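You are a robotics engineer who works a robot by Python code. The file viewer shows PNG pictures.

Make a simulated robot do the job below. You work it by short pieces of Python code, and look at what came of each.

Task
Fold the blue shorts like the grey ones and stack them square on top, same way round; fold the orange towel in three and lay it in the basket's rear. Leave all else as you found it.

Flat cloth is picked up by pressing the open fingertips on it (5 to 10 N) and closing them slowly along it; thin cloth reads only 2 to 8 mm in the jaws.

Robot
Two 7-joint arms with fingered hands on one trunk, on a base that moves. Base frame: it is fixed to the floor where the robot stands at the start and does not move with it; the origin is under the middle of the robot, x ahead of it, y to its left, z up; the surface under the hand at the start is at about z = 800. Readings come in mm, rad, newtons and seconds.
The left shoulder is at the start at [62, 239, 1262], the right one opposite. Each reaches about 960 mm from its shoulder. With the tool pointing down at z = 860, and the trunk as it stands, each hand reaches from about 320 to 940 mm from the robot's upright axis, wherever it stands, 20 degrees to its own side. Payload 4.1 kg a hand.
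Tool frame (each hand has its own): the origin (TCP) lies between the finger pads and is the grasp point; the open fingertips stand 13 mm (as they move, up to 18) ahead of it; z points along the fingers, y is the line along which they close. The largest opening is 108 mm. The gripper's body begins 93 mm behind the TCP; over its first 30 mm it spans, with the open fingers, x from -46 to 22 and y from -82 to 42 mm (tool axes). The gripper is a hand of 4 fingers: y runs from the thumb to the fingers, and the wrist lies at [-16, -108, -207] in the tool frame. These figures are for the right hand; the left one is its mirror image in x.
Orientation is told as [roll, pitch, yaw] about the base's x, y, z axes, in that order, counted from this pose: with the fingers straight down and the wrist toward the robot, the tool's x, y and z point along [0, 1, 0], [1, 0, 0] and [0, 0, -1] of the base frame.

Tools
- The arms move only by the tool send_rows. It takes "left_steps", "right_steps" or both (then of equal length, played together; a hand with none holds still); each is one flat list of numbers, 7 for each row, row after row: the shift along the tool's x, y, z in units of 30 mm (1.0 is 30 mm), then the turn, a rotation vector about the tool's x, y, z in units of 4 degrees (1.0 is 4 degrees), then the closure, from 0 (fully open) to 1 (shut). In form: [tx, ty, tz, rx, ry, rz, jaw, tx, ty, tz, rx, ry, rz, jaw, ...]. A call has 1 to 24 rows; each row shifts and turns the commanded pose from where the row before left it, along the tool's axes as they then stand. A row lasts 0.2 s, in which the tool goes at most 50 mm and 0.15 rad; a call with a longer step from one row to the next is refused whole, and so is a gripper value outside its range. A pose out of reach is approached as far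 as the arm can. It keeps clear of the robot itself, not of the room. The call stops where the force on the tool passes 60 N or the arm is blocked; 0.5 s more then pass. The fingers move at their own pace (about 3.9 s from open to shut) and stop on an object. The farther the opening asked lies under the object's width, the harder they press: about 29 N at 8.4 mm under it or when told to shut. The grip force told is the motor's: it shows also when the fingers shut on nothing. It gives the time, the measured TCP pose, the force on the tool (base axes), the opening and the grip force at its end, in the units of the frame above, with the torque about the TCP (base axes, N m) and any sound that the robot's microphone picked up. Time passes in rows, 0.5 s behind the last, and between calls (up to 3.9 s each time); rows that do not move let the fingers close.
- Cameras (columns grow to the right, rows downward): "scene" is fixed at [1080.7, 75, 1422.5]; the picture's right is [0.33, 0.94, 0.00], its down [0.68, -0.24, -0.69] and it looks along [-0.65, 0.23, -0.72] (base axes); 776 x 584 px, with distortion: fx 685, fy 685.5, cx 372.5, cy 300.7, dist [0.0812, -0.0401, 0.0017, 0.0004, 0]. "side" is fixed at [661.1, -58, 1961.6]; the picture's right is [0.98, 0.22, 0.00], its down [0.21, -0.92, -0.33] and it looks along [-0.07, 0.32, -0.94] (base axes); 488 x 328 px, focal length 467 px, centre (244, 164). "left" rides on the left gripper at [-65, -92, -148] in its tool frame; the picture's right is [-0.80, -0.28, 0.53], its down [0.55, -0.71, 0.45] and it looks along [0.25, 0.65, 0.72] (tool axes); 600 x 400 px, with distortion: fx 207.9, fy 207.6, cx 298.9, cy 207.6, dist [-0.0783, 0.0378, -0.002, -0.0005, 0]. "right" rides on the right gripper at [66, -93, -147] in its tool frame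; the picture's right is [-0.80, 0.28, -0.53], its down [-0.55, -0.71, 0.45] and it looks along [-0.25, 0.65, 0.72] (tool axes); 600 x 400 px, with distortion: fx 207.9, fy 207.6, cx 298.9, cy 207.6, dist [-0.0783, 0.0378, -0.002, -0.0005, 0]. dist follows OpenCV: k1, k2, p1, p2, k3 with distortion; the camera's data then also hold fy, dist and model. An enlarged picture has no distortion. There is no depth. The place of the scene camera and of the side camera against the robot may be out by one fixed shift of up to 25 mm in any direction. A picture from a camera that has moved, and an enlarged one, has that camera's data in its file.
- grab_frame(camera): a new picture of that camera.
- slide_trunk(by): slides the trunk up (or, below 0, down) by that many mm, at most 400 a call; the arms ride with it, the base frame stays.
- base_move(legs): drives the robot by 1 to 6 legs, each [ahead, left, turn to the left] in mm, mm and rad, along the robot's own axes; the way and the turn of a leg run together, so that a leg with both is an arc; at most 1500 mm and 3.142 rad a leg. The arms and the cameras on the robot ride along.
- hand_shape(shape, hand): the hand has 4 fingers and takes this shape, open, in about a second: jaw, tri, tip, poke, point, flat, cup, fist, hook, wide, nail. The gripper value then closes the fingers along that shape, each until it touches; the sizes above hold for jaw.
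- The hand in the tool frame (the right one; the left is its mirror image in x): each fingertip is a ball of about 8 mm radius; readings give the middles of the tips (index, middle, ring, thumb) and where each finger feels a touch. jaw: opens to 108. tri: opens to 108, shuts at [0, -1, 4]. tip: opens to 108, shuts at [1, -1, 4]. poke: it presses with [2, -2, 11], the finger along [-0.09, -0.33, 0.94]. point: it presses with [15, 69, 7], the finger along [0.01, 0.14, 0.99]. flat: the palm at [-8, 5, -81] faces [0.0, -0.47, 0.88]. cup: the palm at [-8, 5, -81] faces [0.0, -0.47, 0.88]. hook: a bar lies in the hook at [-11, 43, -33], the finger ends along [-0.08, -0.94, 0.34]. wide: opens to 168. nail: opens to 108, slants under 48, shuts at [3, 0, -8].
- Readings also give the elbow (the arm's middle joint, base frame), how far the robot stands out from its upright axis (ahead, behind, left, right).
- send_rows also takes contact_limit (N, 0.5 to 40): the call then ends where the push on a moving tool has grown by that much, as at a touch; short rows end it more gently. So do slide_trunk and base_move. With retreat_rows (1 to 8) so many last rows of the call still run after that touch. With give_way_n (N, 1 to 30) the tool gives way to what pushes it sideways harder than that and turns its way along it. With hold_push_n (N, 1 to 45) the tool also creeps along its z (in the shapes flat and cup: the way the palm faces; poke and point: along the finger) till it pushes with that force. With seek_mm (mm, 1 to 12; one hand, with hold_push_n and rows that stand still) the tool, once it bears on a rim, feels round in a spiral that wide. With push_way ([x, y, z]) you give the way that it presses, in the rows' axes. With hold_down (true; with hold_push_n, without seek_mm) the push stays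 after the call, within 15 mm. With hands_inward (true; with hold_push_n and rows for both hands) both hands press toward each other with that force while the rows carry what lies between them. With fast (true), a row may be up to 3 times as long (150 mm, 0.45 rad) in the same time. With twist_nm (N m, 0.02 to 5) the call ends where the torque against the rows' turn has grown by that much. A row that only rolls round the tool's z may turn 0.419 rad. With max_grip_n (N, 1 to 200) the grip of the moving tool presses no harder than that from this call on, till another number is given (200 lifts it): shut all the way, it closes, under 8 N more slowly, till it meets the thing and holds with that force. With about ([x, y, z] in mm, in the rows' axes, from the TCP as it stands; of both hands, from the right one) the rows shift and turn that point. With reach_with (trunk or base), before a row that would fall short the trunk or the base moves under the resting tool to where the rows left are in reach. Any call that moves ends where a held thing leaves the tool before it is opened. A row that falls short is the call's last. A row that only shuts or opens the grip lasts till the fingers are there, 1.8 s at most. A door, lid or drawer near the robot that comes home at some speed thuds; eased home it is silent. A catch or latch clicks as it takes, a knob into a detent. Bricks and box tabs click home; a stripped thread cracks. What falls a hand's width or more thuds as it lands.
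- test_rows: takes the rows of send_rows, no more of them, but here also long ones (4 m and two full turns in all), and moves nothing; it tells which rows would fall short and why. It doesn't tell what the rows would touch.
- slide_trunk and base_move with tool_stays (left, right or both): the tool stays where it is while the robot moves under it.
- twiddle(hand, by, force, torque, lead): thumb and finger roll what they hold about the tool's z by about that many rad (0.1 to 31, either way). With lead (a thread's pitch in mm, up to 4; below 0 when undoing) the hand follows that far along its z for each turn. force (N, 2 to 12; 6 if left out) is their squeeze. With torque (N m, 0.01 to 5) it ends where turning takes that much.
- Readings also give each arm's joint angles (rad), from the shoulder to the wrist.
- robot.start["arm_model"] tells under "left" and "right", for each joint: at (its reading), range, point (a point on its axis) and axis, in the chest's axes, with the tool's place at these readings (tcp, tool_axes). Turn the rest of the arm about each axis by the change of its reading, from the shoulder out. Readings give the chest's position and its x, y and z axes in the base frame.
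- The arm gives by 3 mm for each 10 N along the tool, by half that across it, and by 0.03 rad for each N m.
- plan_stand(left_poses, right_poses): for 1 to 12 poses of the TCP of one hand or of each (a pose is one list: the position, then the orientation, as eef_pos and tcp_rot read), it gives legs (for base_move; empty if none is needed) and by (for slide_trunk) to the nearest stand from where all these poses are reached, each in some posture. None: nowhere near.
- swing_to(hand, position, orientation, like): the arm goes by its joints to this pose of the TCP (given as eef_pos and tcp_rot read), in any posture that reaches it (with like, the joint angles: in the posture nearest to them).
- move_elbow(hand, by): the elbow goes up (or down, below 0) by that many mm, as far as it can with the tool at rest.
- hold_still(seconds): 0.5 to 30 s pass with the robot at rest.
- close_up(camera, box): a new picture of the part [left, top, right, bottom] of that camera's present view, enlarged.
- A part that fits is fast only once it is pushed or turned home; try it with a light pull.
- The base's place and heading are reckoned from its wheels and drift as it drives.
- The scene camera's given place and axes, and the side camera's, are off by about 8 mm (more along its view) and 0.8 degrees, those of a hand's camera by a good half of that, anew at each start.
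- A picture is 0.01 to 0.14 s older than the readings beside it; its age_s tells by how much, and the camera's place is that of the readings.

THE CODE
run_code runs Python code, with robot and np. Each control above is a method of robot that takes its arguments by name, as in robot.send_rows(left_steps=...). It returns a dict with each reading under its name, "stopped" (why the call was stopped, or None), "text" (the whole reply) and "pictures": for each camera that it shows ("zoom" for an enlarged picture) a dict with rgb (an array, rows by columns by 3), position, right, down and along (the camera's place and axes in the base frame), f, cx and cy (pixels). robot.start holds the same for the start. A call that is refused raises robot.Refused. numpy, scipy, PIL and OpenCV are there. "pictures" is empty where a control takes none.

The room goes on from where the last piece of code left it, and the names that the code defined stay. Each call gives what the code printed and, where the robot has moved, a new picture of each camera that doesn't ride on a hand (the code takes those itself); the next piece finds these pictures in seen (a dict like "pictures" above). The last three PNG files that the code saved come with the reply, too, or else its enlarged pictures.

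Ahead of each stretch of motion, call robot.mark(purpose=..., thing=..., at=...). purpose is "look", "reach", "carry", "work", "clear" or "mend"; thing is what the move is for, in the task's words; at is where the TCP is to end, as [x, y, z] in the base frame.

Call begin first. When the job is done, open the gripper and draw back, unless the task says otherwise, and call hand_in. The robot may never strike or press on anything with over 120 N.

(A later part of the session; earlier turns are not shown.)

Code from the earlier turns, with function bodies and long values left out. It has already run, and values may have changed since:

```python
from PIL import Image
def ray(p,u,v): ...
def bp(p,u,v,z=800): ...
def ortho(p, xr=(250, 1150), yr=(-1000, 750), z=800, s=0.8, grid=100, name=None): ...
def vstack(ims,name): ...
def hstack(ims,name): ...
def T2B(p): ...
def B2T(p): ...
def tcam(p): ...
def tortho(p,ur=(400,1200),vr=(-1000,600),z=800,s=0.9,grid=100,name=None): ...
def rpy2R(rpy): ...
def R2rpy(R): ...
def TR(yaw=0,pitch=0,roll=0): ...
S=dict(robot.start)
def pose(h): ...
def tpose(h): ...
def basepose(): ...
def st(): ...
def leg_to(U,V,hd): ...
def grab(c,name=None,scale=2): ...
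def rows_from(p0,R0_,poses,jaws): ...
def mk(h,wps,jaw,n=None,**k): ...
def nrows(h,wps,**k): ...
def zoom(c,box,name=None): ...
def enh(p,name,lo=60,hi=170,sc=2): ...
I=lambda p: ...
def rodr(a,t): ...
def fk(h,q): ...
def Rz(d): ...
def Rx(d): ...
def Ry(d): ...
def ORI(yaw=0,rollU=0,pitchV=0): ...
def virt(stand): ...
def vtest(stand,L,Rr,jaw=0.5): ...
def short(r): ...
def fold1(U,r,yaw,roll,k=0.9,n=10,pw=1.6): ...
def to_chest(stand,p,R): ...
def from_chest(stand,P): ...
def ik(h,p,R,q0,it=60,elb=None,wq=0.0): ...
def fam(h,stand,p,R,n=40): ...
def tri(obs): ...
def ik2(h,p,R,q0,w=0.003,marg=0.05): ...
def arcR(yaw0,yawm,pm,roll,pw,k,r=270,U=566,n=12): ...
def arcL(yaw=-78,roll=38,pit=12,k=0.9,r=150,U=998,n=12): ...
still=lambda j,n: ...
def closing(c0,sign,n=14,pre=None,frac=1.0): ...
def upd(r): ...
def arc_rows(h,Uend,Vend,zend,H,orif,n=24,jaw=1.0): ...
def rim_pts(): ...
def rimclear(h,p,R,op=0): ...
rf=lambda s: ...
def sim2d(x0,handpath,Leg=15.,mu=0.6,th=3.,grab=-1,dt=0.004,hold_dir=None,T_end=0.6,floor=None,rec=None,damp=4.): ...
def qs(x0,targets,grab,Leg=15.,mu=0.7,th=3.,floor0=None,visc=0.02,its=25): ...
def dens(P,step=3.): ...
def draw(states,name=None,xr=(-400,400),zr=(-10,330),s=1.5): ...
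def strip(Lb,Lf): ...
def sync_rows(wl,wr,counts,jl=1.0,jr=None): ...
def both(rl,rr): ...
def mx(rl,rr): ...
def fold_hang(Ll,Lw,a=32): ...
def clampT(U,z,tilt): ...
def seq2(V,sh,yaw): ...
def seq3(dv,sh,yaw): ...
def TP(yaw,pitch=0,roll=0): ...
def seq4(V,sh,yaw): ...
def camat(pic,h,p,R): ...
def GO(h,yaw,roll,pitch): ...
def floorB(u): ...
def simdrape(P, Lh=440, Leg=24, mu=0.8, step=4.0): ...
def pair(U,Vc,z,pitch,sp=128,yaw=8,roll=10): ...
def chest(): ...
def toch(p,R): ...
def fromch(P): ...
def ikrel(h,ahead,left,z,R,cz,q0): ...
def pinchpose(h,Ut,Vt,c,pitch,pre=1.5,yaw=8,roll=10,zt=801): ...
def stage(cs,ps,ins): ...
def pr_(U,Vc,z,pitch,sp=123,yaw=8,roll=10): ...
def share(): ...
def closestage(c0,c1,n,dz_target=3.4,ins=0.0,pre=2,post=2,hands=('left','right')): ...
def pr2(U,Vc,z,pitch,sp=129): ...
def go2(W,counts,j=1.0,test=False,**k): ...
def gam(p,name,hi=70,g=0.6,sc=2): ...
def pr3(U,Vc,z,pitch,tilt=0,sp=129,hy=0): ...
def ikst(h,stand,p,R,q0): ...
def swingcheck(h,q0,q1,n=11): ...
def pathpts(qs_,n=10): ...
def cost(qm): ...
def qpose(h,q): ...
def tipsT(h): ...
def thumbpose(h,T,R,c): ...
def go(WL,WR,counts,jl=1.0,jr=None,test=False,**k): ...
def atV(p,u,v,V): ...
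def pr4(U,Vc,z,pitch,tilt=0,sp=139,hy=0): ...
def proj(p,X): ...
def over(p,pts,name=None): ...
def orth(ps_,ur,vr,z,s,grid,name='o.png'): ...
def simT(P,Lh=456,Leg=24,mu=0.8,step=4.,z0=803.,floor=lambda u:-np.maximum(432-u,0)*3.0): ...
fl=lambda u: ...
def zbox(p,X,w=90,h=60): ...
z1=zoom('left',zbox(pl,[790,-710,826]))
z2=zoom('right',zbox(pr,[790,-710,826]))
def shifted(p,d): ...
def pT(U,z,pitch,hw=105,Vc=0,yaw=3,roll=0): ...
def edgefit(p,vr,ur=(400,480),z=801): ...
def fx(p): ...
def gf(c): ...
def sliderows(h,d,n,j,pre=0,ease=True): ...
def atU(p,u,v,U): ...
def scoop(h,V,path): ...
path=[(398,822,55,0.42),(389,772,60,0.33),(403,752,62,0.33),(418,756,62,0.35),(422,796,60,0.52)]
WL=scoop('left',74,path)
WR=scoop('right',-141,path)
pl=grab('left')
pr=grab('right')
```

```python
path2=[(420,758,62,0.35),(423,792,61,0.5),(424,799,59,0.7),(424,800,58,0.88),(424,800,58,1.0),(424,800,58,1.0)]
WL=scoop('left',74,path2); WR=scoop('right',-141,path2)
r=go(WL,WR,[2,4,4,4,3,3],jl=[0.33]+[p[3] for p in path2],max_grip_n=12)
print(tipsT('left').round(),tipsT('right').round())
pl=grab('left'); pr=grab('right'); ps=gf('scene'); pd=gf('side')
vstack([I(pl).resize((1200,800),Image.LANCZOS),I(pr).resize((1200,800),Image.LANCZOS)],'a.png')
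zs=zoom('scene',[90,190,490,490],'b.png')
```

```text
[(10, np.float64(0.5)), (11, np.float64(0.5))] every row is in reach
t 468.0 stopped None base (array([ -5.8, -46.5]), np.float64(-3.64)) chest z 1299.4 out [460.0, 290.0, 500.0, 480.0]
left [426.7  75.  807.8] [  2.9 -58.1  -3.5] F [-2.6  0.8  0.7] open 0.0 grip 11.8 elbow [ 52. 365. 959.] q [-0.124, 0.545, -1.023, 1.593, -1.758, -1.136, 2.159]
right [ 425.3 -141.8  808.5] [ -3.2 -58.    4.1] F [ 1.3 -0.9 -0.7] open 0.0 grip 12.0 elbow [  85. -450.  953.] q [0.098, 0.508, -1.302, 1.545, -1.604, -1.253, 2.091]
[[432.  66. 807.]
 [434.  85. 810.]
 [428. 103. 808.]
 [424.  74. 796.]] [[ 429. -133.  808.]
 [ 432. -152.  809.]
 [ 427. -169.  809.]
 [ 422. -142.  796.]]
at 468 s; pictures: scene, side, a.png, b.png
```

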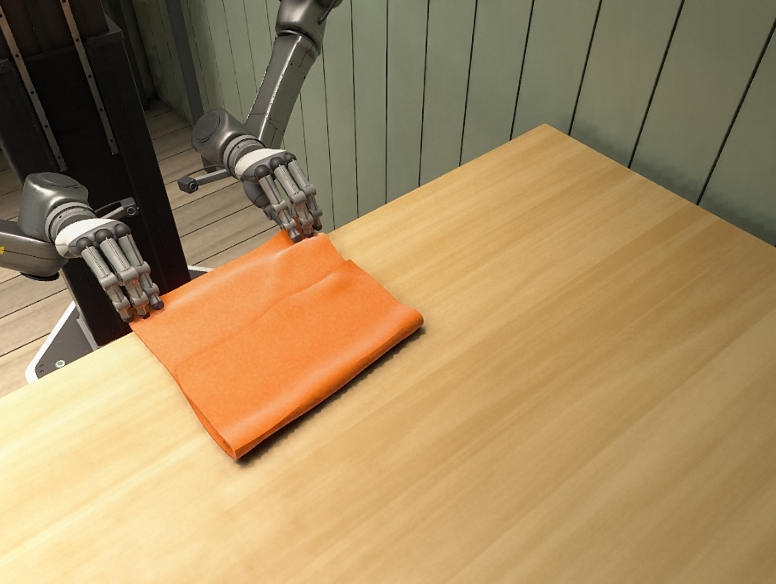

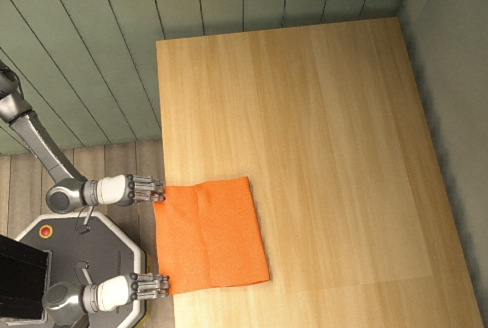

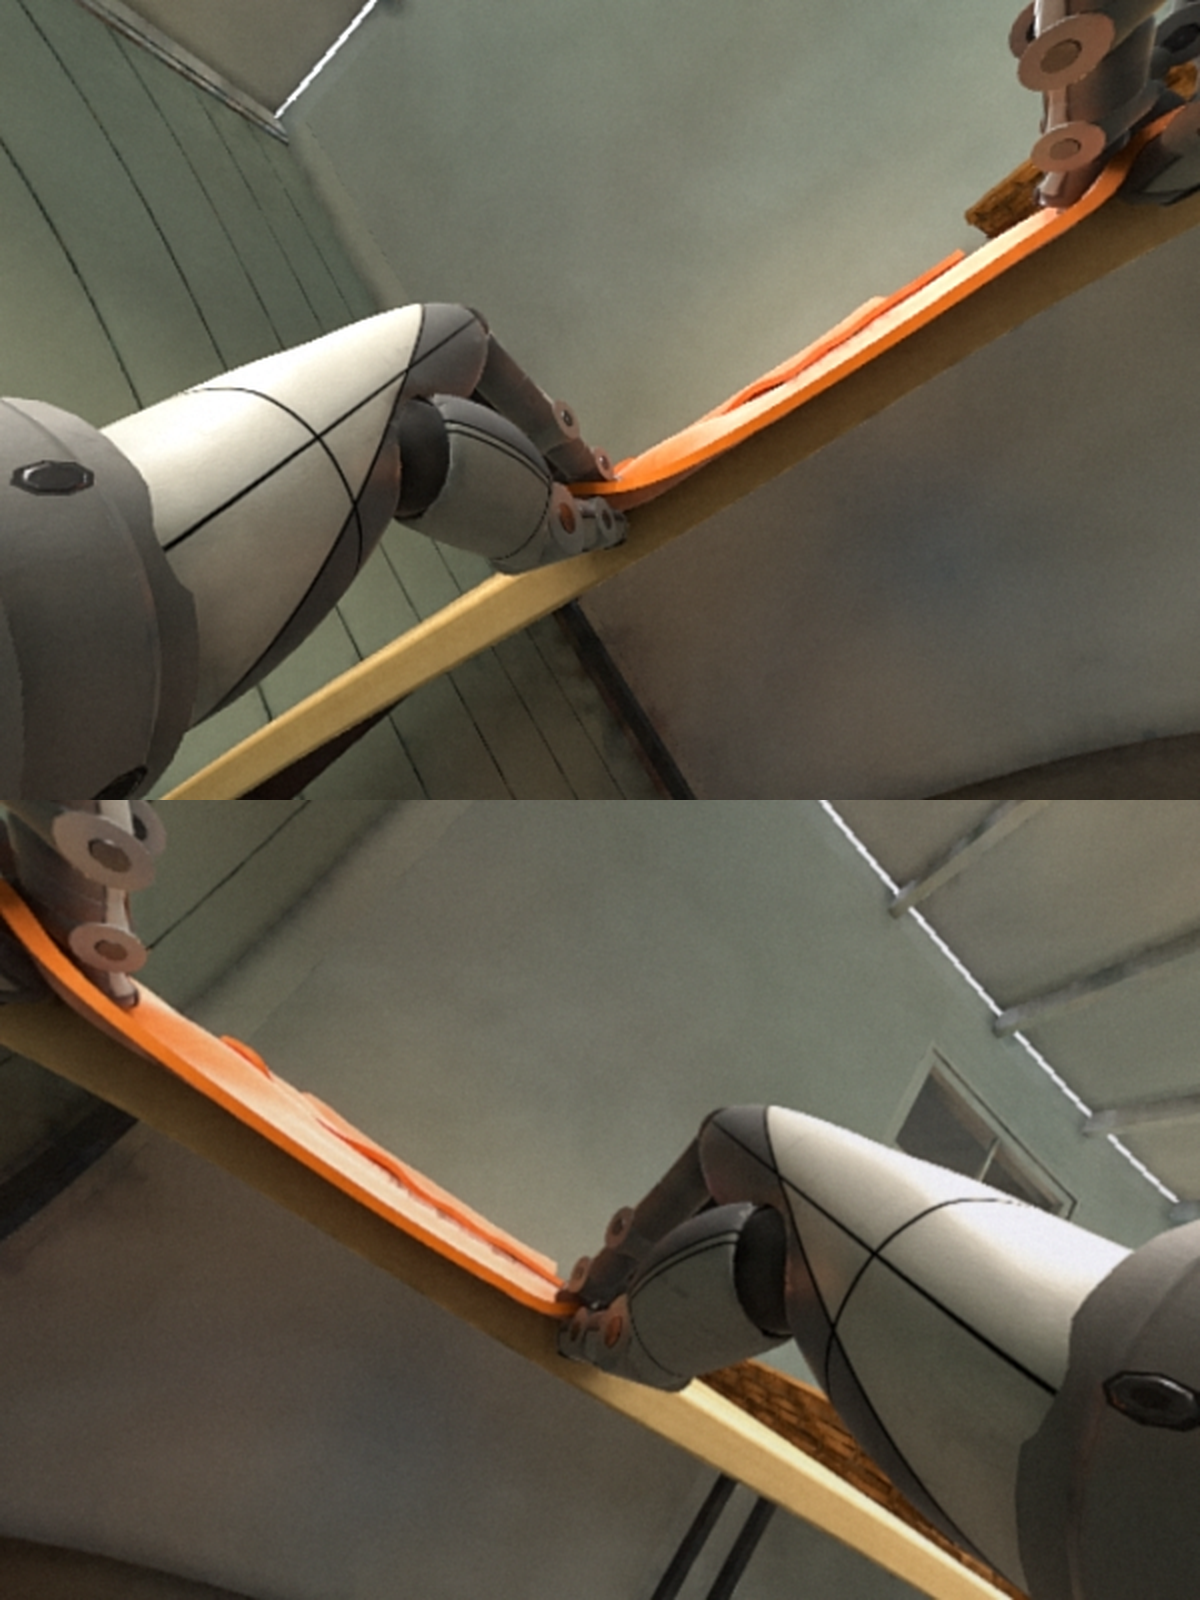

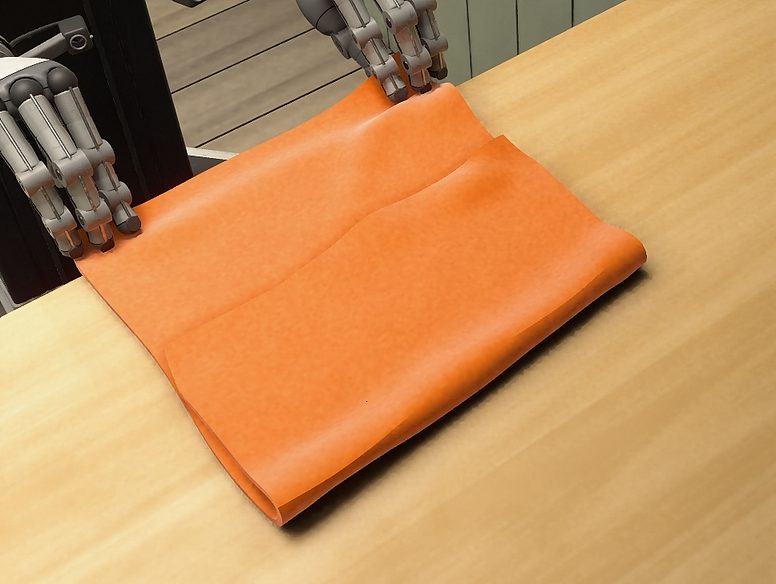

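```python
orth([ps,pd],(380,760),(-230,170),808,1.7,50,'a.png')
robot.mark(purpose='work',thing='orange towel',at=T2B([606,74,836]).tolist())
WL=[([440,75,836],GO('left',2,0,44)),([512,75,893],GO('left',2,0,5)),([585,74,856],GO('left',2,0,-28))]
WR=[([442,-142,836],GO('right',2,0,44)),([523,-142,895],GO('right',2,0,5)),([606,-142,856],GO('right',2,0,-28))]
r=go(WL,WR,[3,7,6])
pl=grab('left'); pr=grab('right'); ps=gf('scene'); pd=gf('side')
zs=zoom('scene',[90,190,490,490],'b.png')
orth([pl,pr],(440,760),(-230,170),812,1.7,50)
```

```text
[(17, np.float64(5.6)), (19, np.float64(5.6))] every row is in reach
t 472.5 stopped None base (array([ -5.8, -46.5]), np.float64(-3.64)) chest z 1299.4 out [710.0, 290.0, 420.0, 370.0]
left [585.4  74.2 855.7] [-1.1 27.8 -2.4] F [ 0.2  1.  -2.9] open 0.0 grip 12.0 elbow [ 310.  280. 1004.] q [0.534, 0.38, -0.583, 1.71, 0.532, -1.766, 0.796]
right [ 607.1 -142.5  854.9] [ 0.6 28.1  1.9] F [-2.2  1.   1.6] open 0.0 grip 11.8 elbow [ 332. -359. 1040.] q [0.735, 0.286, -0.771, 1.491, 0.613, -1.662, 0.838]
at 472 s; pictures: scene, side, a.png, b.png, o.png
```

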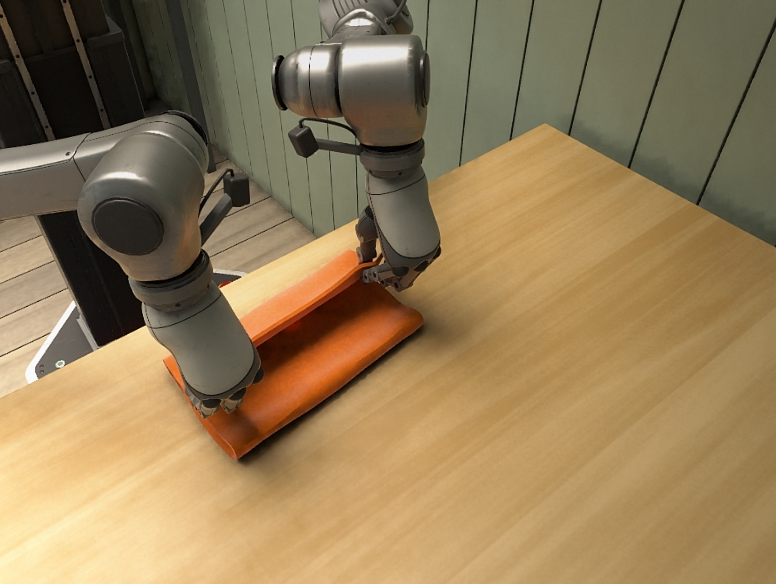

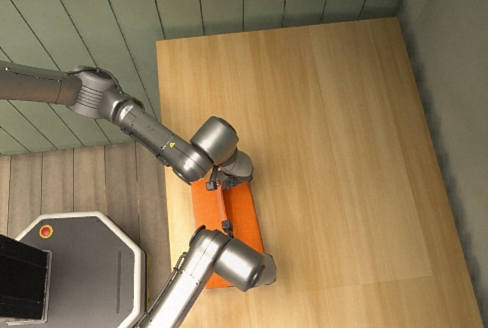

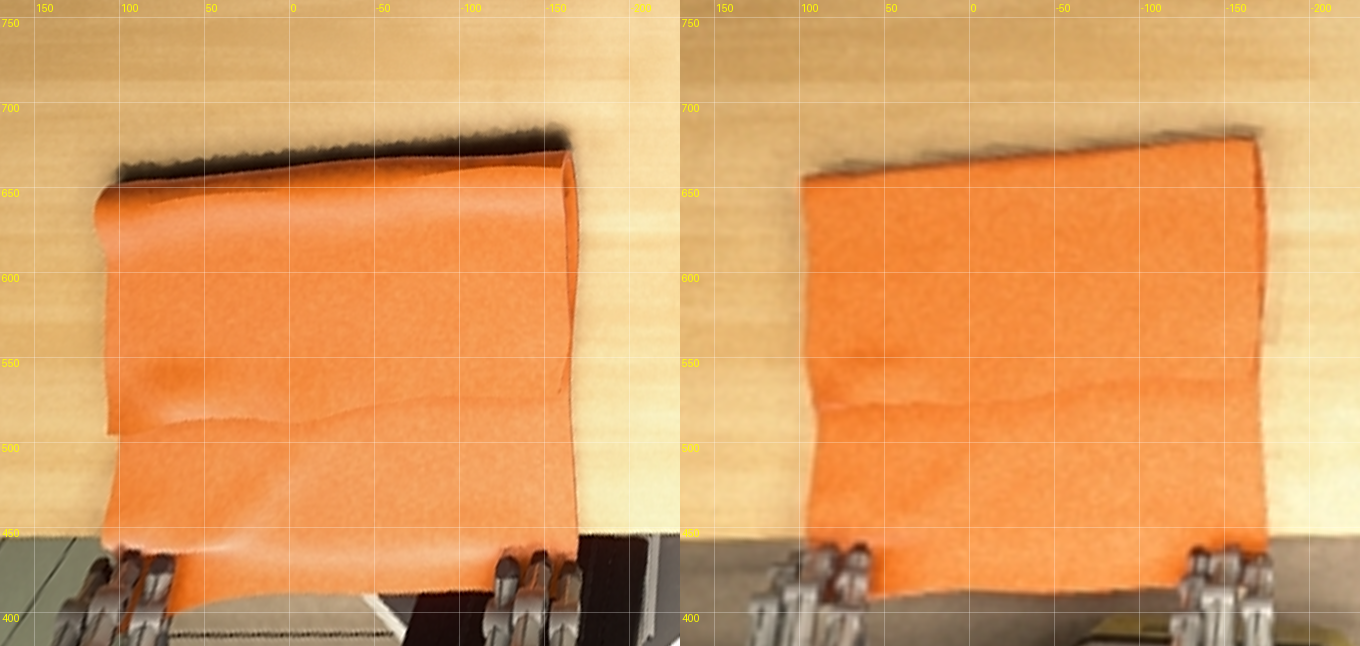

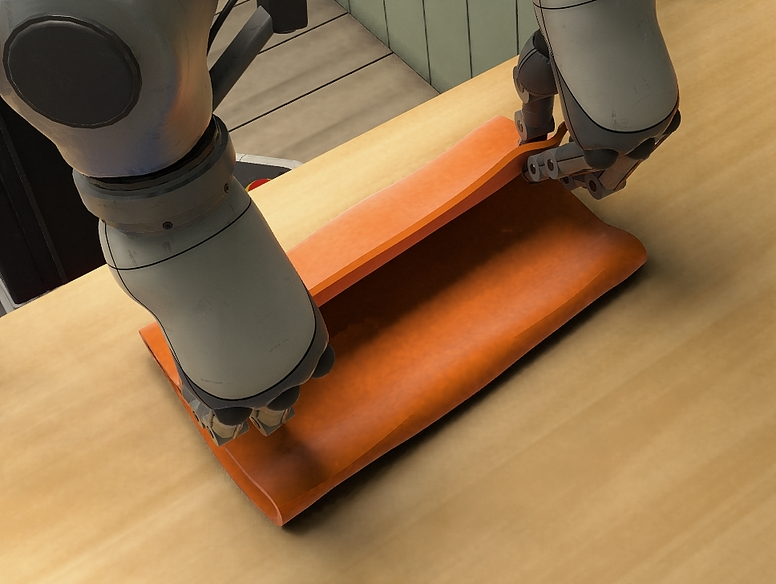

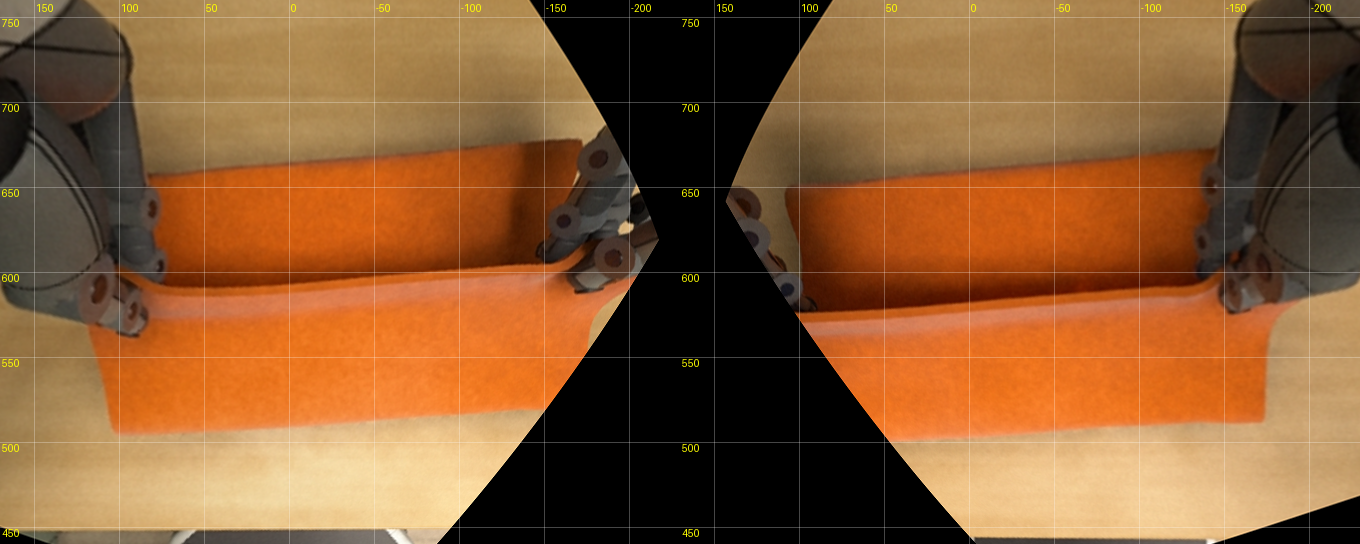

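```python
WL=[([612,73,836],GO('left',2,0,-33))]
WR=[([639,-141,836],GO('right',2,0,-33))]
r=go(WL,WR,[4])
pl=grab('left'); pr=grab('right'); ps=gf('scene'); pd=gf('side')
zs=zoom('scene',[90,190,490,490],'b.png')
orth([pl,pr],(440,760),(-230,170),812,1.7,50)
```

```text
[(8, np.float64(1.3)), (9, np.float64(1.2))] every row is in reach
t 473.9 stopped None base (array([ -5.8, -46.5]), np.float64(-3.64)) chest z 1299.4 out [740.0, 290.0, 410.0, 340.0]
left [611.3  73.1 836.2] [-1.  33.1 -1.9] F [-0.9  1.3 -3.5] open 0.0 grip 12.1 elbow [ 336.  260. 1020.] q [0.62, 0.347, -0.581, 1.494, 0.6, -1.731, 0.74]
right [ 639.4 -140.7  836.4] [ 1.5 33.1  2.4] F [-0.5  0.6  1.1] open 0.0 grip 12.4 elbow [ 359. -328. 1065.] q [0.836, 0.225, -0.764, 1.21, 0.703, -1.588, 0.737]
at 474 s; pictures: scene, side, b.png, o.png
```

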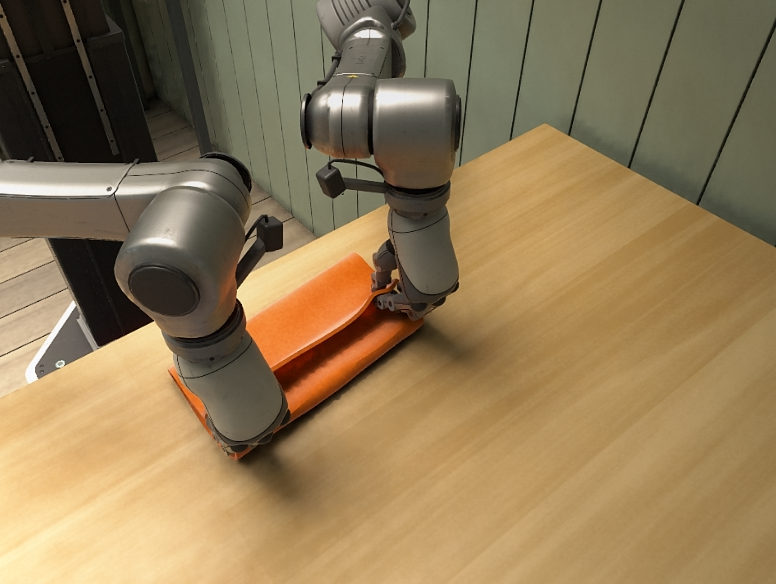

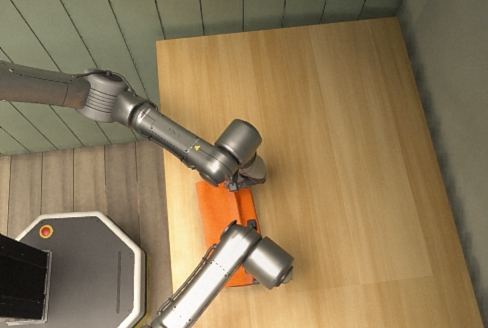

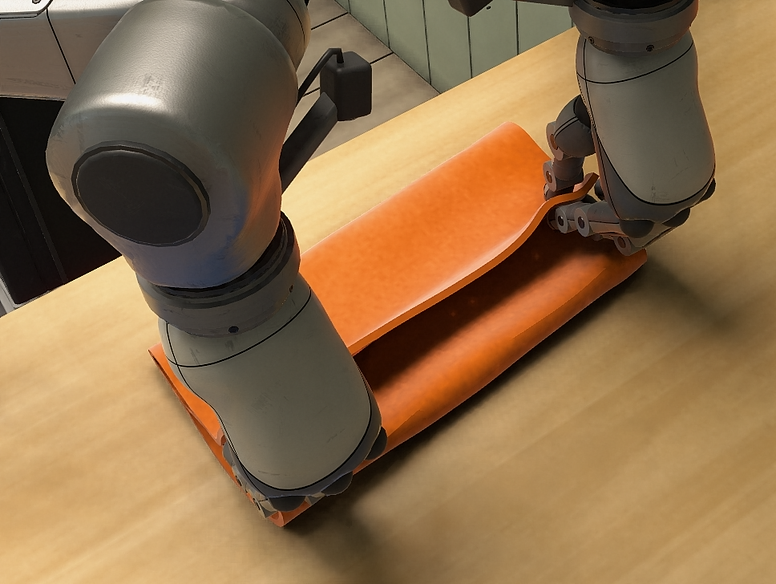

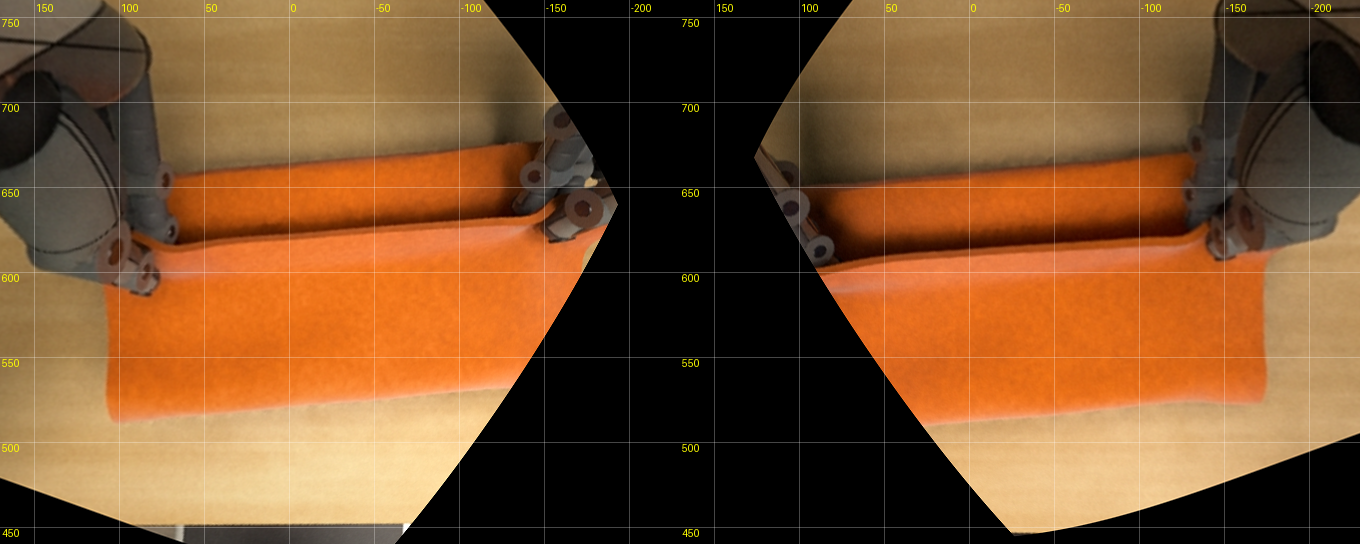

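```python
robot.mark(purpose='clear',thing='orange towel',at=T2B([610,66,862]).tolist())
WL=[([621,73,843],GO('left',2,0,-32)),([655,72,864],GO('left',2,0,-24)),([612,66,862],GO('left',3,0,-3))]
WR=[([648,-141,843],GO('right',2,0,-32)),([678,-140,864],GO('right',2,0,-24)),([628,-137,862],GO('right',3,0,-3))]
r=go(WL,WR,[5,4,5],jl=[0.97,0.76,0.62,0.58])
pl=grab('left'); pr=grab('right'); ps=gf('scene'); pd=gf('side')
zs=zoom('scene',[90,190,490,490],'b.png')
orth([pl,pr],(440,760),(-230,170),812,1.7,50)
```

```text
[(16, np.float64(4.2)), (18, np.float64(4.2))] every row is in reach
t 477.2 stopped None base (array([ -5.8, -46.5]), np.float64(-3.64)) chest z 1299.2 out [710.0, 290.0, 440.0, 400.0]
left [611.4  66.  862. ] [-0.6  3.  -3.1] F [-0.3  2.3 -1.5] open 44.6 grip 0.0 elbow [266. 303. 983.] q [0.41, 0.421, -0.682, 1.852, 0.155, -1.454, 0.864]
right [ 627.2 -137.3  861.5] [0.4 2.8 3.2] F [-0.6 -0.6  1.4] open 44.1 grip 0.0 elbow [ 286. -390. 1009.] q [0.595, 0.353, -0.869, 1.693, 0.213, -1.389, 0.942]
at 477 s; pictures: scene, side, b.png, o.png
```

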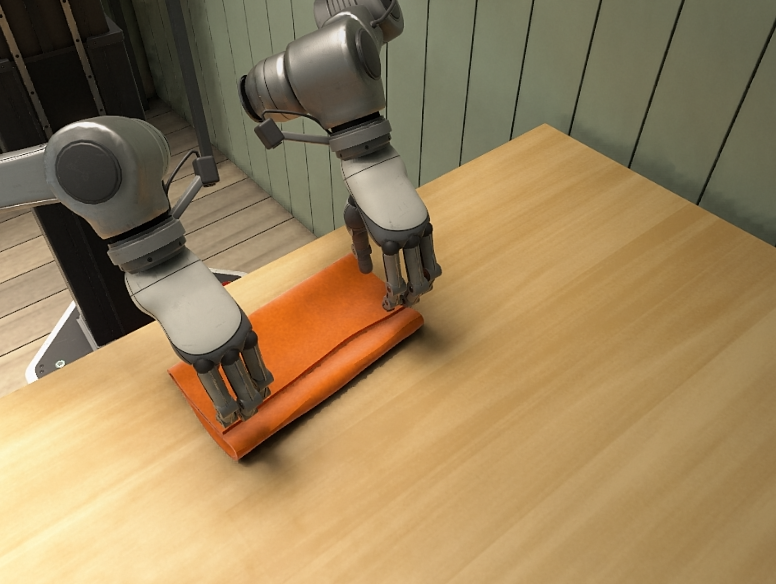

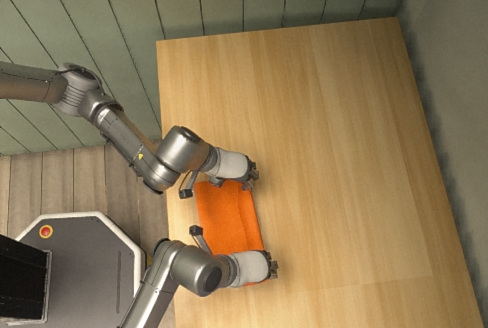

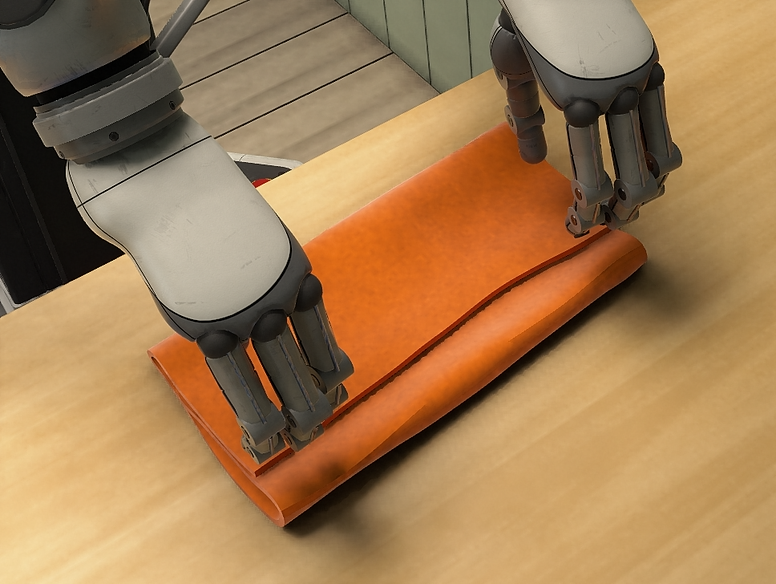

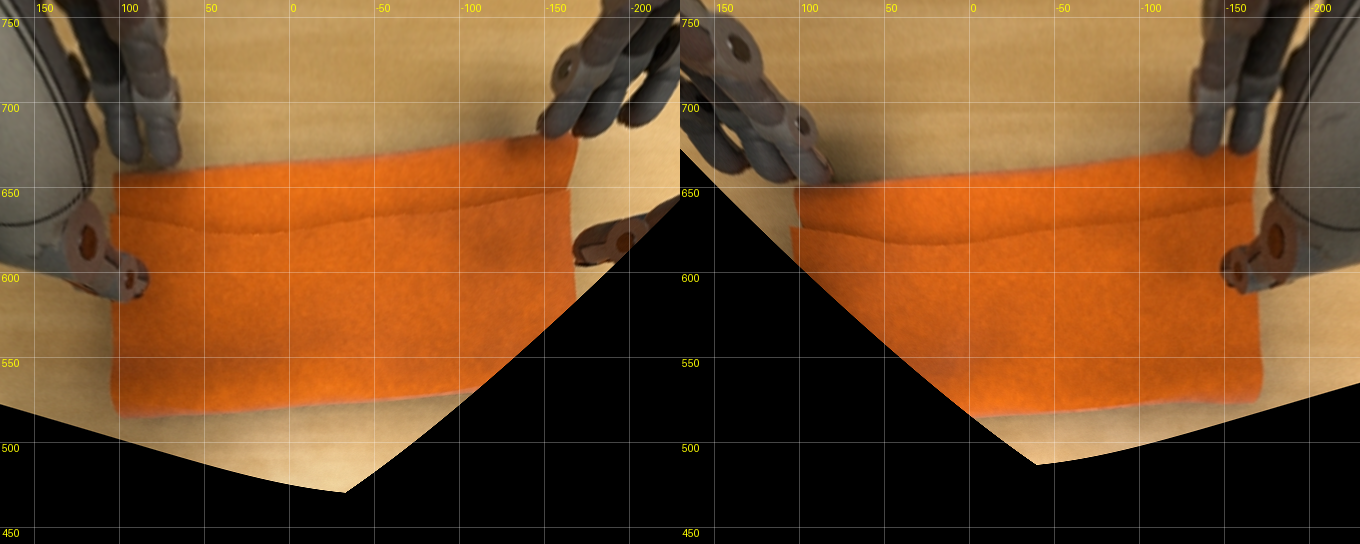

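```python
robot.mark(purpose='work',thing='orange towel',at=T2B([611,62,820.5]).tolist())
RL=GO('left',3,0,1); RR=GO('right',3,0,1)
WL=[([590,61,830],RL),([589,60,820.5],RL),([589,60,820.5],RL),([611,61.5,820.5],RL)]
WR=[([606,-136,831],RR),([605,-136,822],RR),([605,-136,822],RR),([627,-134.5,822],RR)]
r=go(WL,WR,[3,2,1,5],jl=0.58)
share()
pl=grab('left'); pr=grab('right'); ps=gf('scene'); pd=gf('side')
zs=zoom('scene',[90,190,490,490],'b.png')
orth([pl,pr],(440,760),(-230,170),812,1.7,50)
```

```text
[(17, np.float64(1.3)), (16, np.float64(1.3))] every row is in reach
t 479.9 stopped None base (array([ -5.8, -46.5]), np.float64(-3.64)) chest z 1299.9 out [710.0, 290.0, 440.0, 400.0]
left [611.9  61.  822. ] [ 0.3 -0.6 -3. ] F [-3.9  1.3  3.1] open 44.1 grip 0.0 elbow [245. 297. 971.] q [0.356, 0.396, -0.726, 1.766, 0.03, -1.309, 0.892]
right [ 627.1 -134.7  823.4] [-0.2 -0.9  2.9] F [-1.7 -0.6  4.6] open 45.2 grip 0.1 elbow [ 269. -386.  996.] q [0.545, 0.339, -0.92, 1.618, 0.089, -1.26, 0.991]
left F [-3.9  1.3  3.1] T [-0.17 -0.29  0.04] cop U 108 tips [[641.1, 49.9, 817.4], [642.3, 68.9, 817.4], [644.2, 86.8, 821.0], [581.3, 66.1, 818.4]] touch [False, False, False, False]
right F [-1.7 -0.6  4.6] T [-0.02  0.06 -0.05] cop U -9 tips [[656.2, -124.7, 819.0], [657.3, -142.7, 819.9], [659.5, -161.2, 823.3], [595.8, -139.1, 819.9]] touch [False, False, False, False]
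at 480 s; pictures: scene, side, b.png, o.png
```

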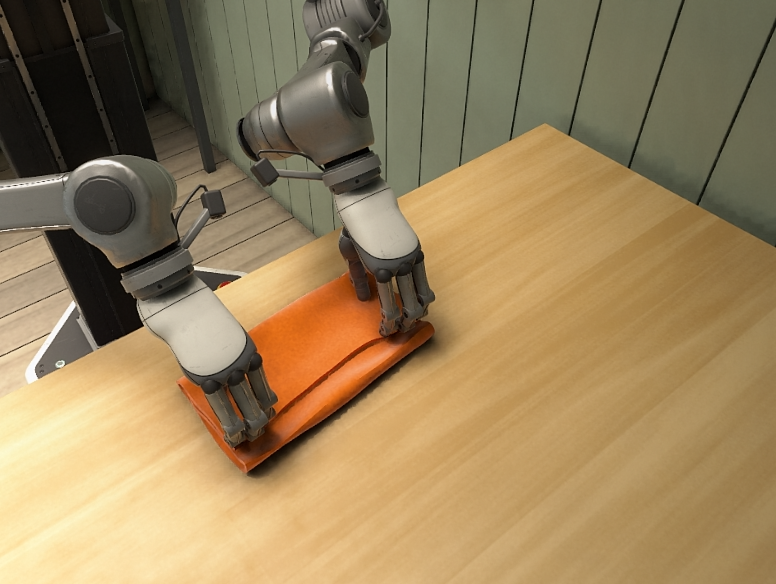

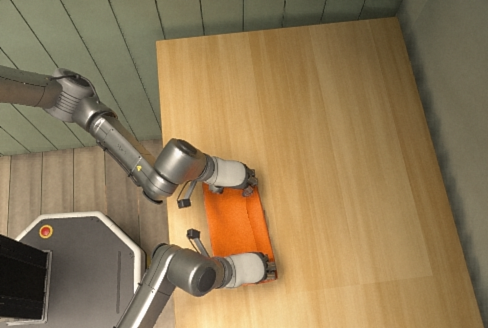

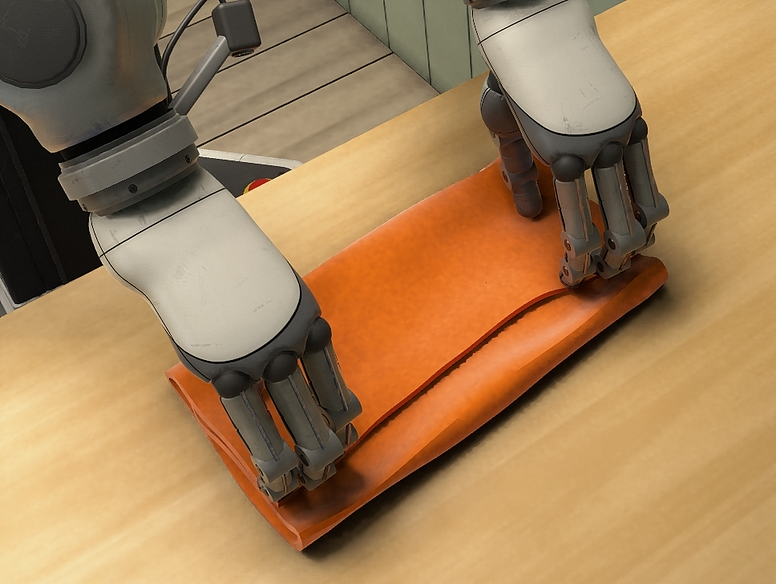

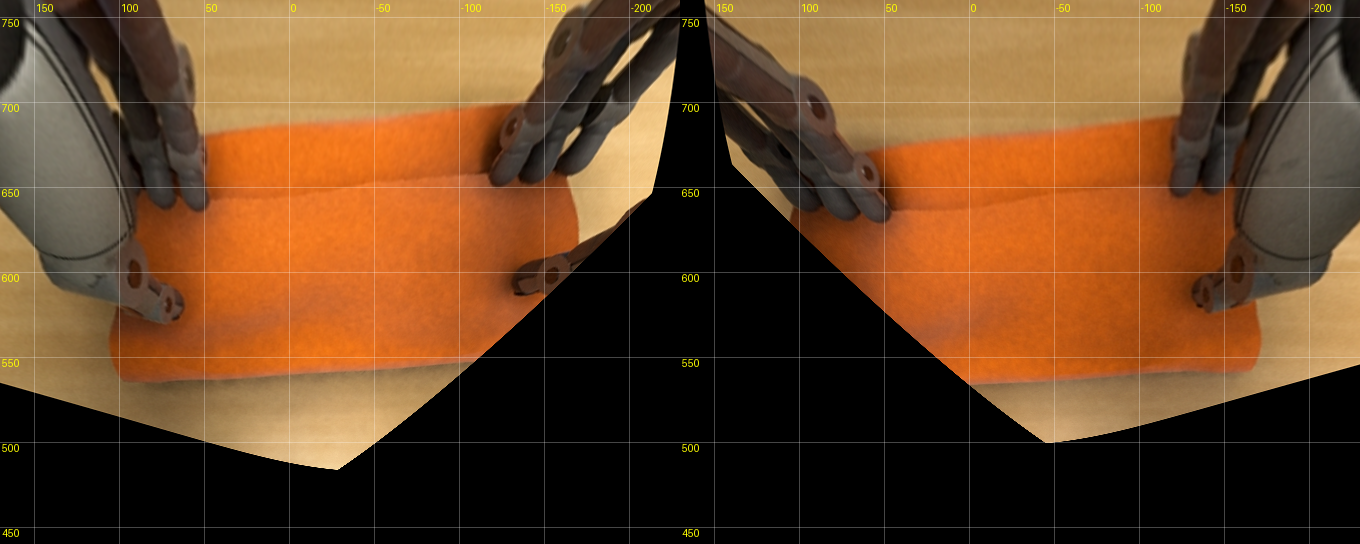

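```python
robot.mark(purpose='reach',thing='orange towel',at=T2B([642,68,836]).tolist())
RL=GO('left',2,0,7); RR=GO('right',2,0,7)
WL=[([613,62,834],GO('left',3,0,3)),([640,69,838],RL)]
WR=[([629,-135,835],GO('right',3,0,3)),([657,-135,839],RR)]
r=go(WL,WR,[2,3],jl=0.58)
print(tipsT('left').round(),tipsT('right').round())
pl=grab('left'); pr=grab('right'); ps=gf('scene'); pd=gf('side')
z1=zoom('left',zbox(pl,[660,-135,815],150,100)); z2=zoom('right',zbox(pr,[640,70,815],150,100))
hstack([I(z1),I(z2)],'a.png')
zs=fx(zoom('scene',[165,360,315,480])); zs2=fx(zoom('scene',[310,260,460,380]))
hstack([I(zs),I(zs2)],'b.png')
orth([pl,pr],(480,760),(-230,170),818,1.7,50)
```

```text
[(13, np.float64(1.4)), (13, np.float64(1.4))] every row is in reach
t 481.5 stopped None base (array([ -5.8, -46.5]), np.float64(-3.64)) chest z 1299.4 out [740.0, 290.0, 440.0, 400.0]
left [639.8  70.1 836.5] [ 0.3 -7.3 -2. ] F [-0.1  1.2 -1.3] open 44.5 grip 0.0 elbow [246. 302. 973.] q [0.36, 0.41, -0.719, 1.745, -0.061, -1.22, 0.932]
right [ 657.6 -135.   837.5] [-0.4 -7.1  2. ] F [-0.4 -0.9  0.4] open 43.8 grip 0.0 elbow [ 273. -381.  997.] q [0.559, 0.326, -0.909, 1.573, -0.007, -1.187, 1.025]
[[670.  60. 835.]
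 [670.  79. 835.]
 [672.  96. 839.]
 [610.  75. 829.]] [[ 687. -125.  837.]
 [ 688. -144.  836.]
 [ 689. -162.  841.]
 [ 628. -140.  830.]]
Traceback (most recent call last):
  File "code216", line 8, in <module>
    z1=zoom('left',zbox(pl,[660,-135,815],150,100)); z2=zoom('right',zbox(pr,[640,70,815],150,100))
                                                        ~~~~^^^^^^^^^^^^^^^^^^^^^^^^^^^^^^^^^^^^^^^
  File "code7", line 3, in zoom
    p=robot.close_up(camera=c,box=box)['pictures']['zoom']
      ~~~~~~~~~~~~~~^^^^^^^^^^^^^^^^^^
Refused: -43 is not a number from 0 to 600
at 482 s; pictures: scene, side, 902_zoom.png
```

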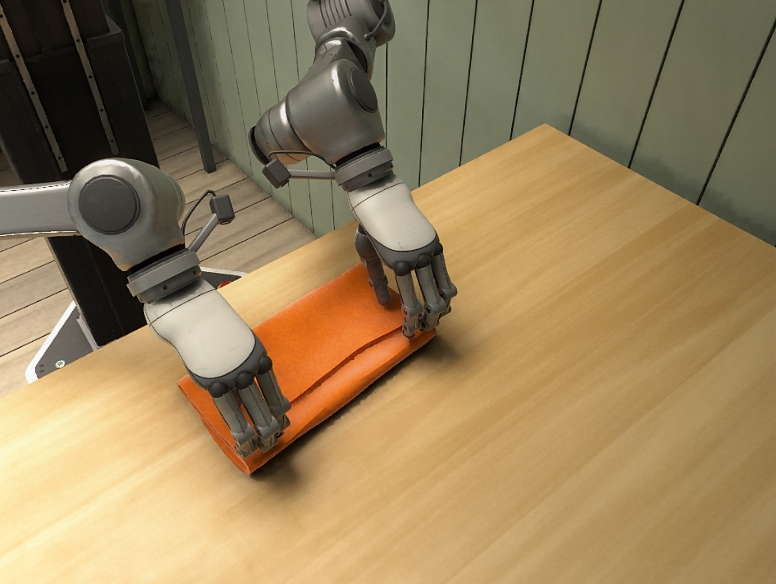

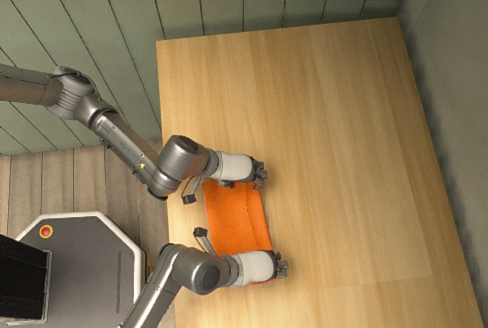

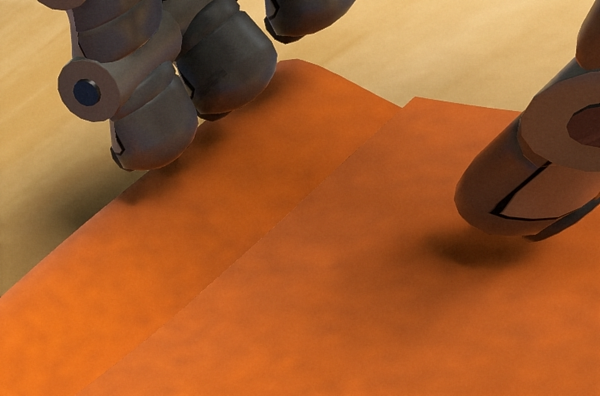

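```python
def zbox(p,X,w=90,h=60):
    u,v=proj(p,T2B(X)); H,W=p['rgb'].shape[:2]
    u=min(max(u,w/2),W-w/2); v=min(max(v,h/2),H-h/2); return [int(u-w/2),int(v-h/2),int(u+w/2),int(v+h/2)]
z1=zoom('left',zbox(pl,[670,-140,815],150,100)); z2=zoom('right',zbox(pr,[650,70,815],150,100))
z3=zoom('left',zbox(pl,[650,70,815],120,80)); z4=zoom('right',zbox(pr,[670,-140,815],120,80))
im=Image.new('RGB',(1200,792))
for k,z in enumerate((z1,z2,z3,z4)): im.paste(I(z),((k%2)*600,(k//2)*396))
im.save('a.png')
zs=fx(zoom('scene',[165,365,315,485])); zs2=fx(zoom('scene',[320,260,470,380]))
hstack([I(zs),I(zs2)],'b.png')
orth([pl,pr],(480,760),(-230,170),818,1.7,50)
```

```text
at 482 s; pictures: a.png, b.png, o.png
```

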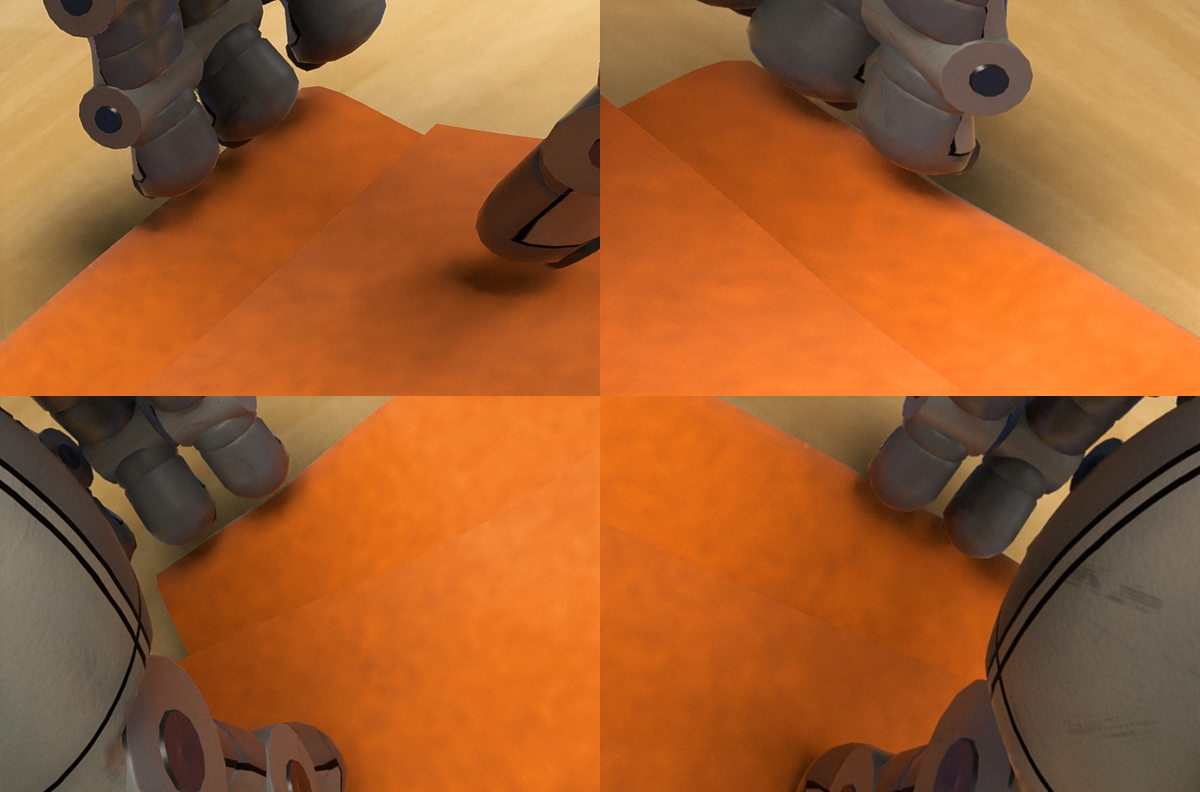

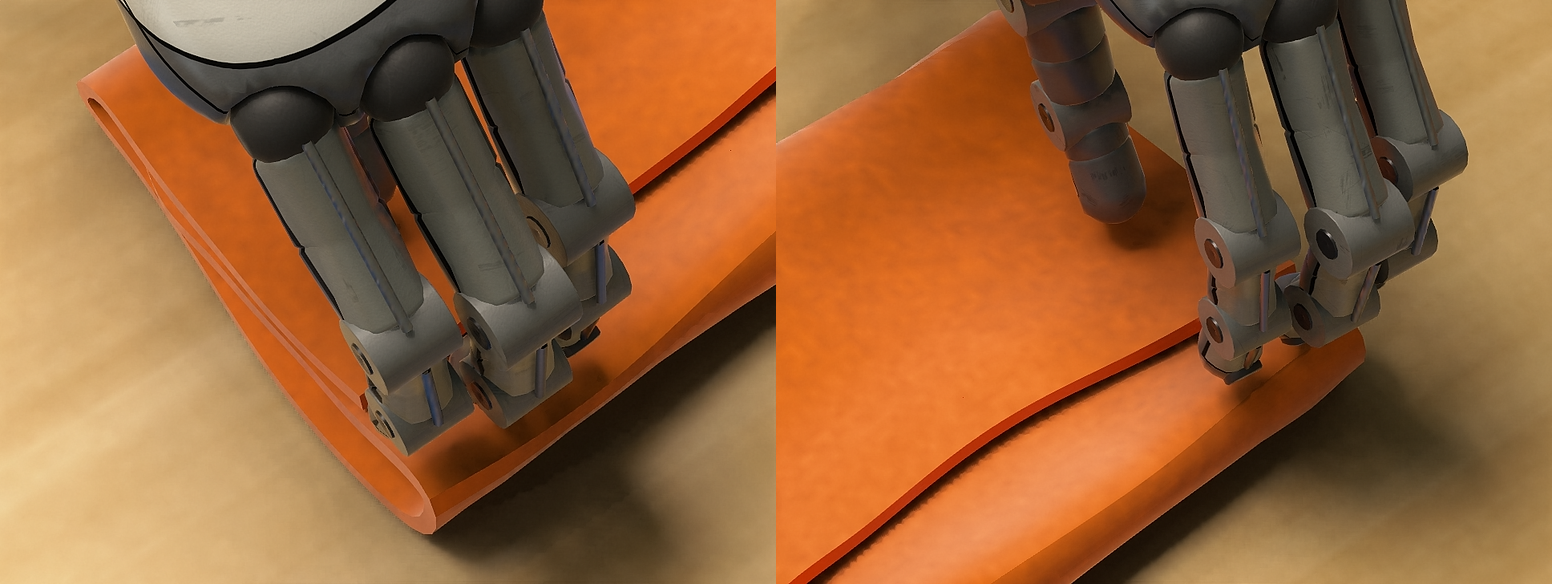

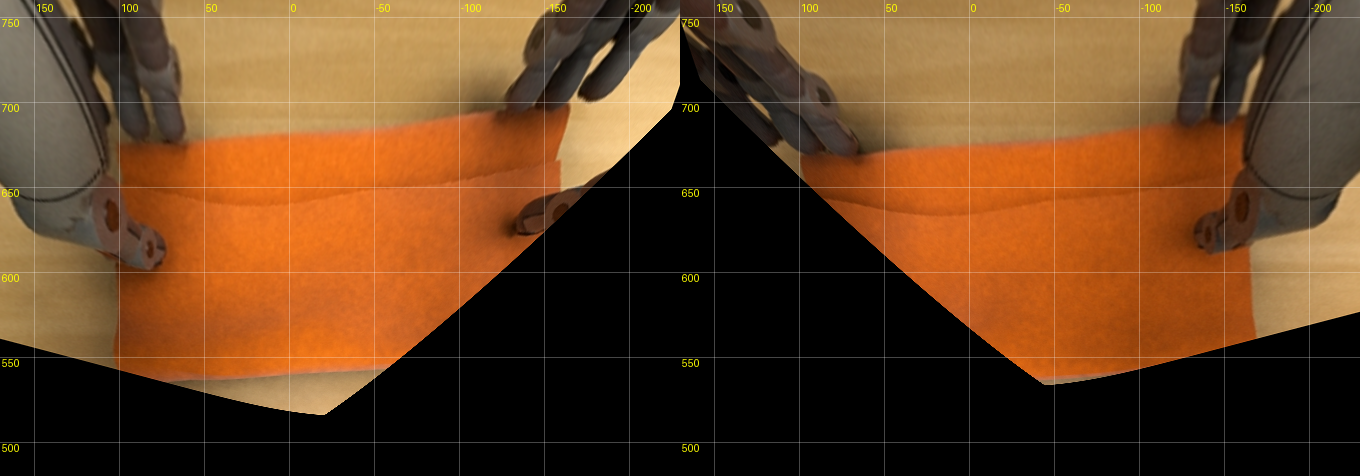

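```python
print('flap corner R',tri([(z1,436,124),(zs,360,397)]))
print('loop top R',tri([(z1,318,87),(zs,408,470)]))
# side profile of the right end from the scene camera and the left hand camera
print('scene V=-163',[atV(zs,u,v,-160).tolist() for u,v in [(360,397),(360,410),(405,462),(428,500),(436,520),(425,532),(400,515)]])
print('left V=-162',[atV(z1,u,v,-162).tolist() for u,v in [(560,139),(436,124),(422,134),(370,105),(318,87),(300,89)]])
print('right cam V=100',[atV(z2,u,v,100).tolist() for u,v in [(0,95),(20,107),(70,80),(120,61),(150,61)]])
# where do the cameras see the fingertips (calibration check)
for z,h in ((z1,'right'),(z2,'left'),(zs,'right')):
    print([proj(z,T2B(t)).round().tolist() for t in tipsT(h)])
```

```text
flap corner R (array([ 664.5, -159.6,  818.4]), [0.7, 0.7])
loop top R (array([ 689.2, -160.8,  823.2]), [1.9, 1.9])
scene V=-163 [[664.0, -160.0, 818.0], [662.0, -160.0, 810.0], [681.0, -160.0, 815.0], [689.0, -160.0, 811.0], [691.0, -160.0, 805.0], [682.0, -160.0, 789.0], [669.0, -160.0, 778.0]]
left V=-162 [[646.0, -162.0, 816.0], [667.0, -162.0, 816.0], [670.0, -162.0, 813.0], [681.0, -162.0, 818.0], [693.0, -162.0, 820.0], [697.0, -162.0, 819.0]]
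right cam V=100 [[647.0, 100.0, 814.0], [649.0, 100.0, 811.0], [657.0, 100.0, 815.0], [665.0, 100.0, 817.0], [670.0, 100.0, 816.0]]
[[180.0, 139.0], [259.0, 81.0], [341.0, -3.0], [568.0, 174.0]]
[[352.0, 121.0], [253.0, 48.0], [151.0, -45.0], [-205.0, 177.0]]
[[554.0, 333.0], [479.0, 387.0], [400.0, 428.0], [347.0, 203.0]]
at 482 s; pictures: none, as the robot has not moved
```

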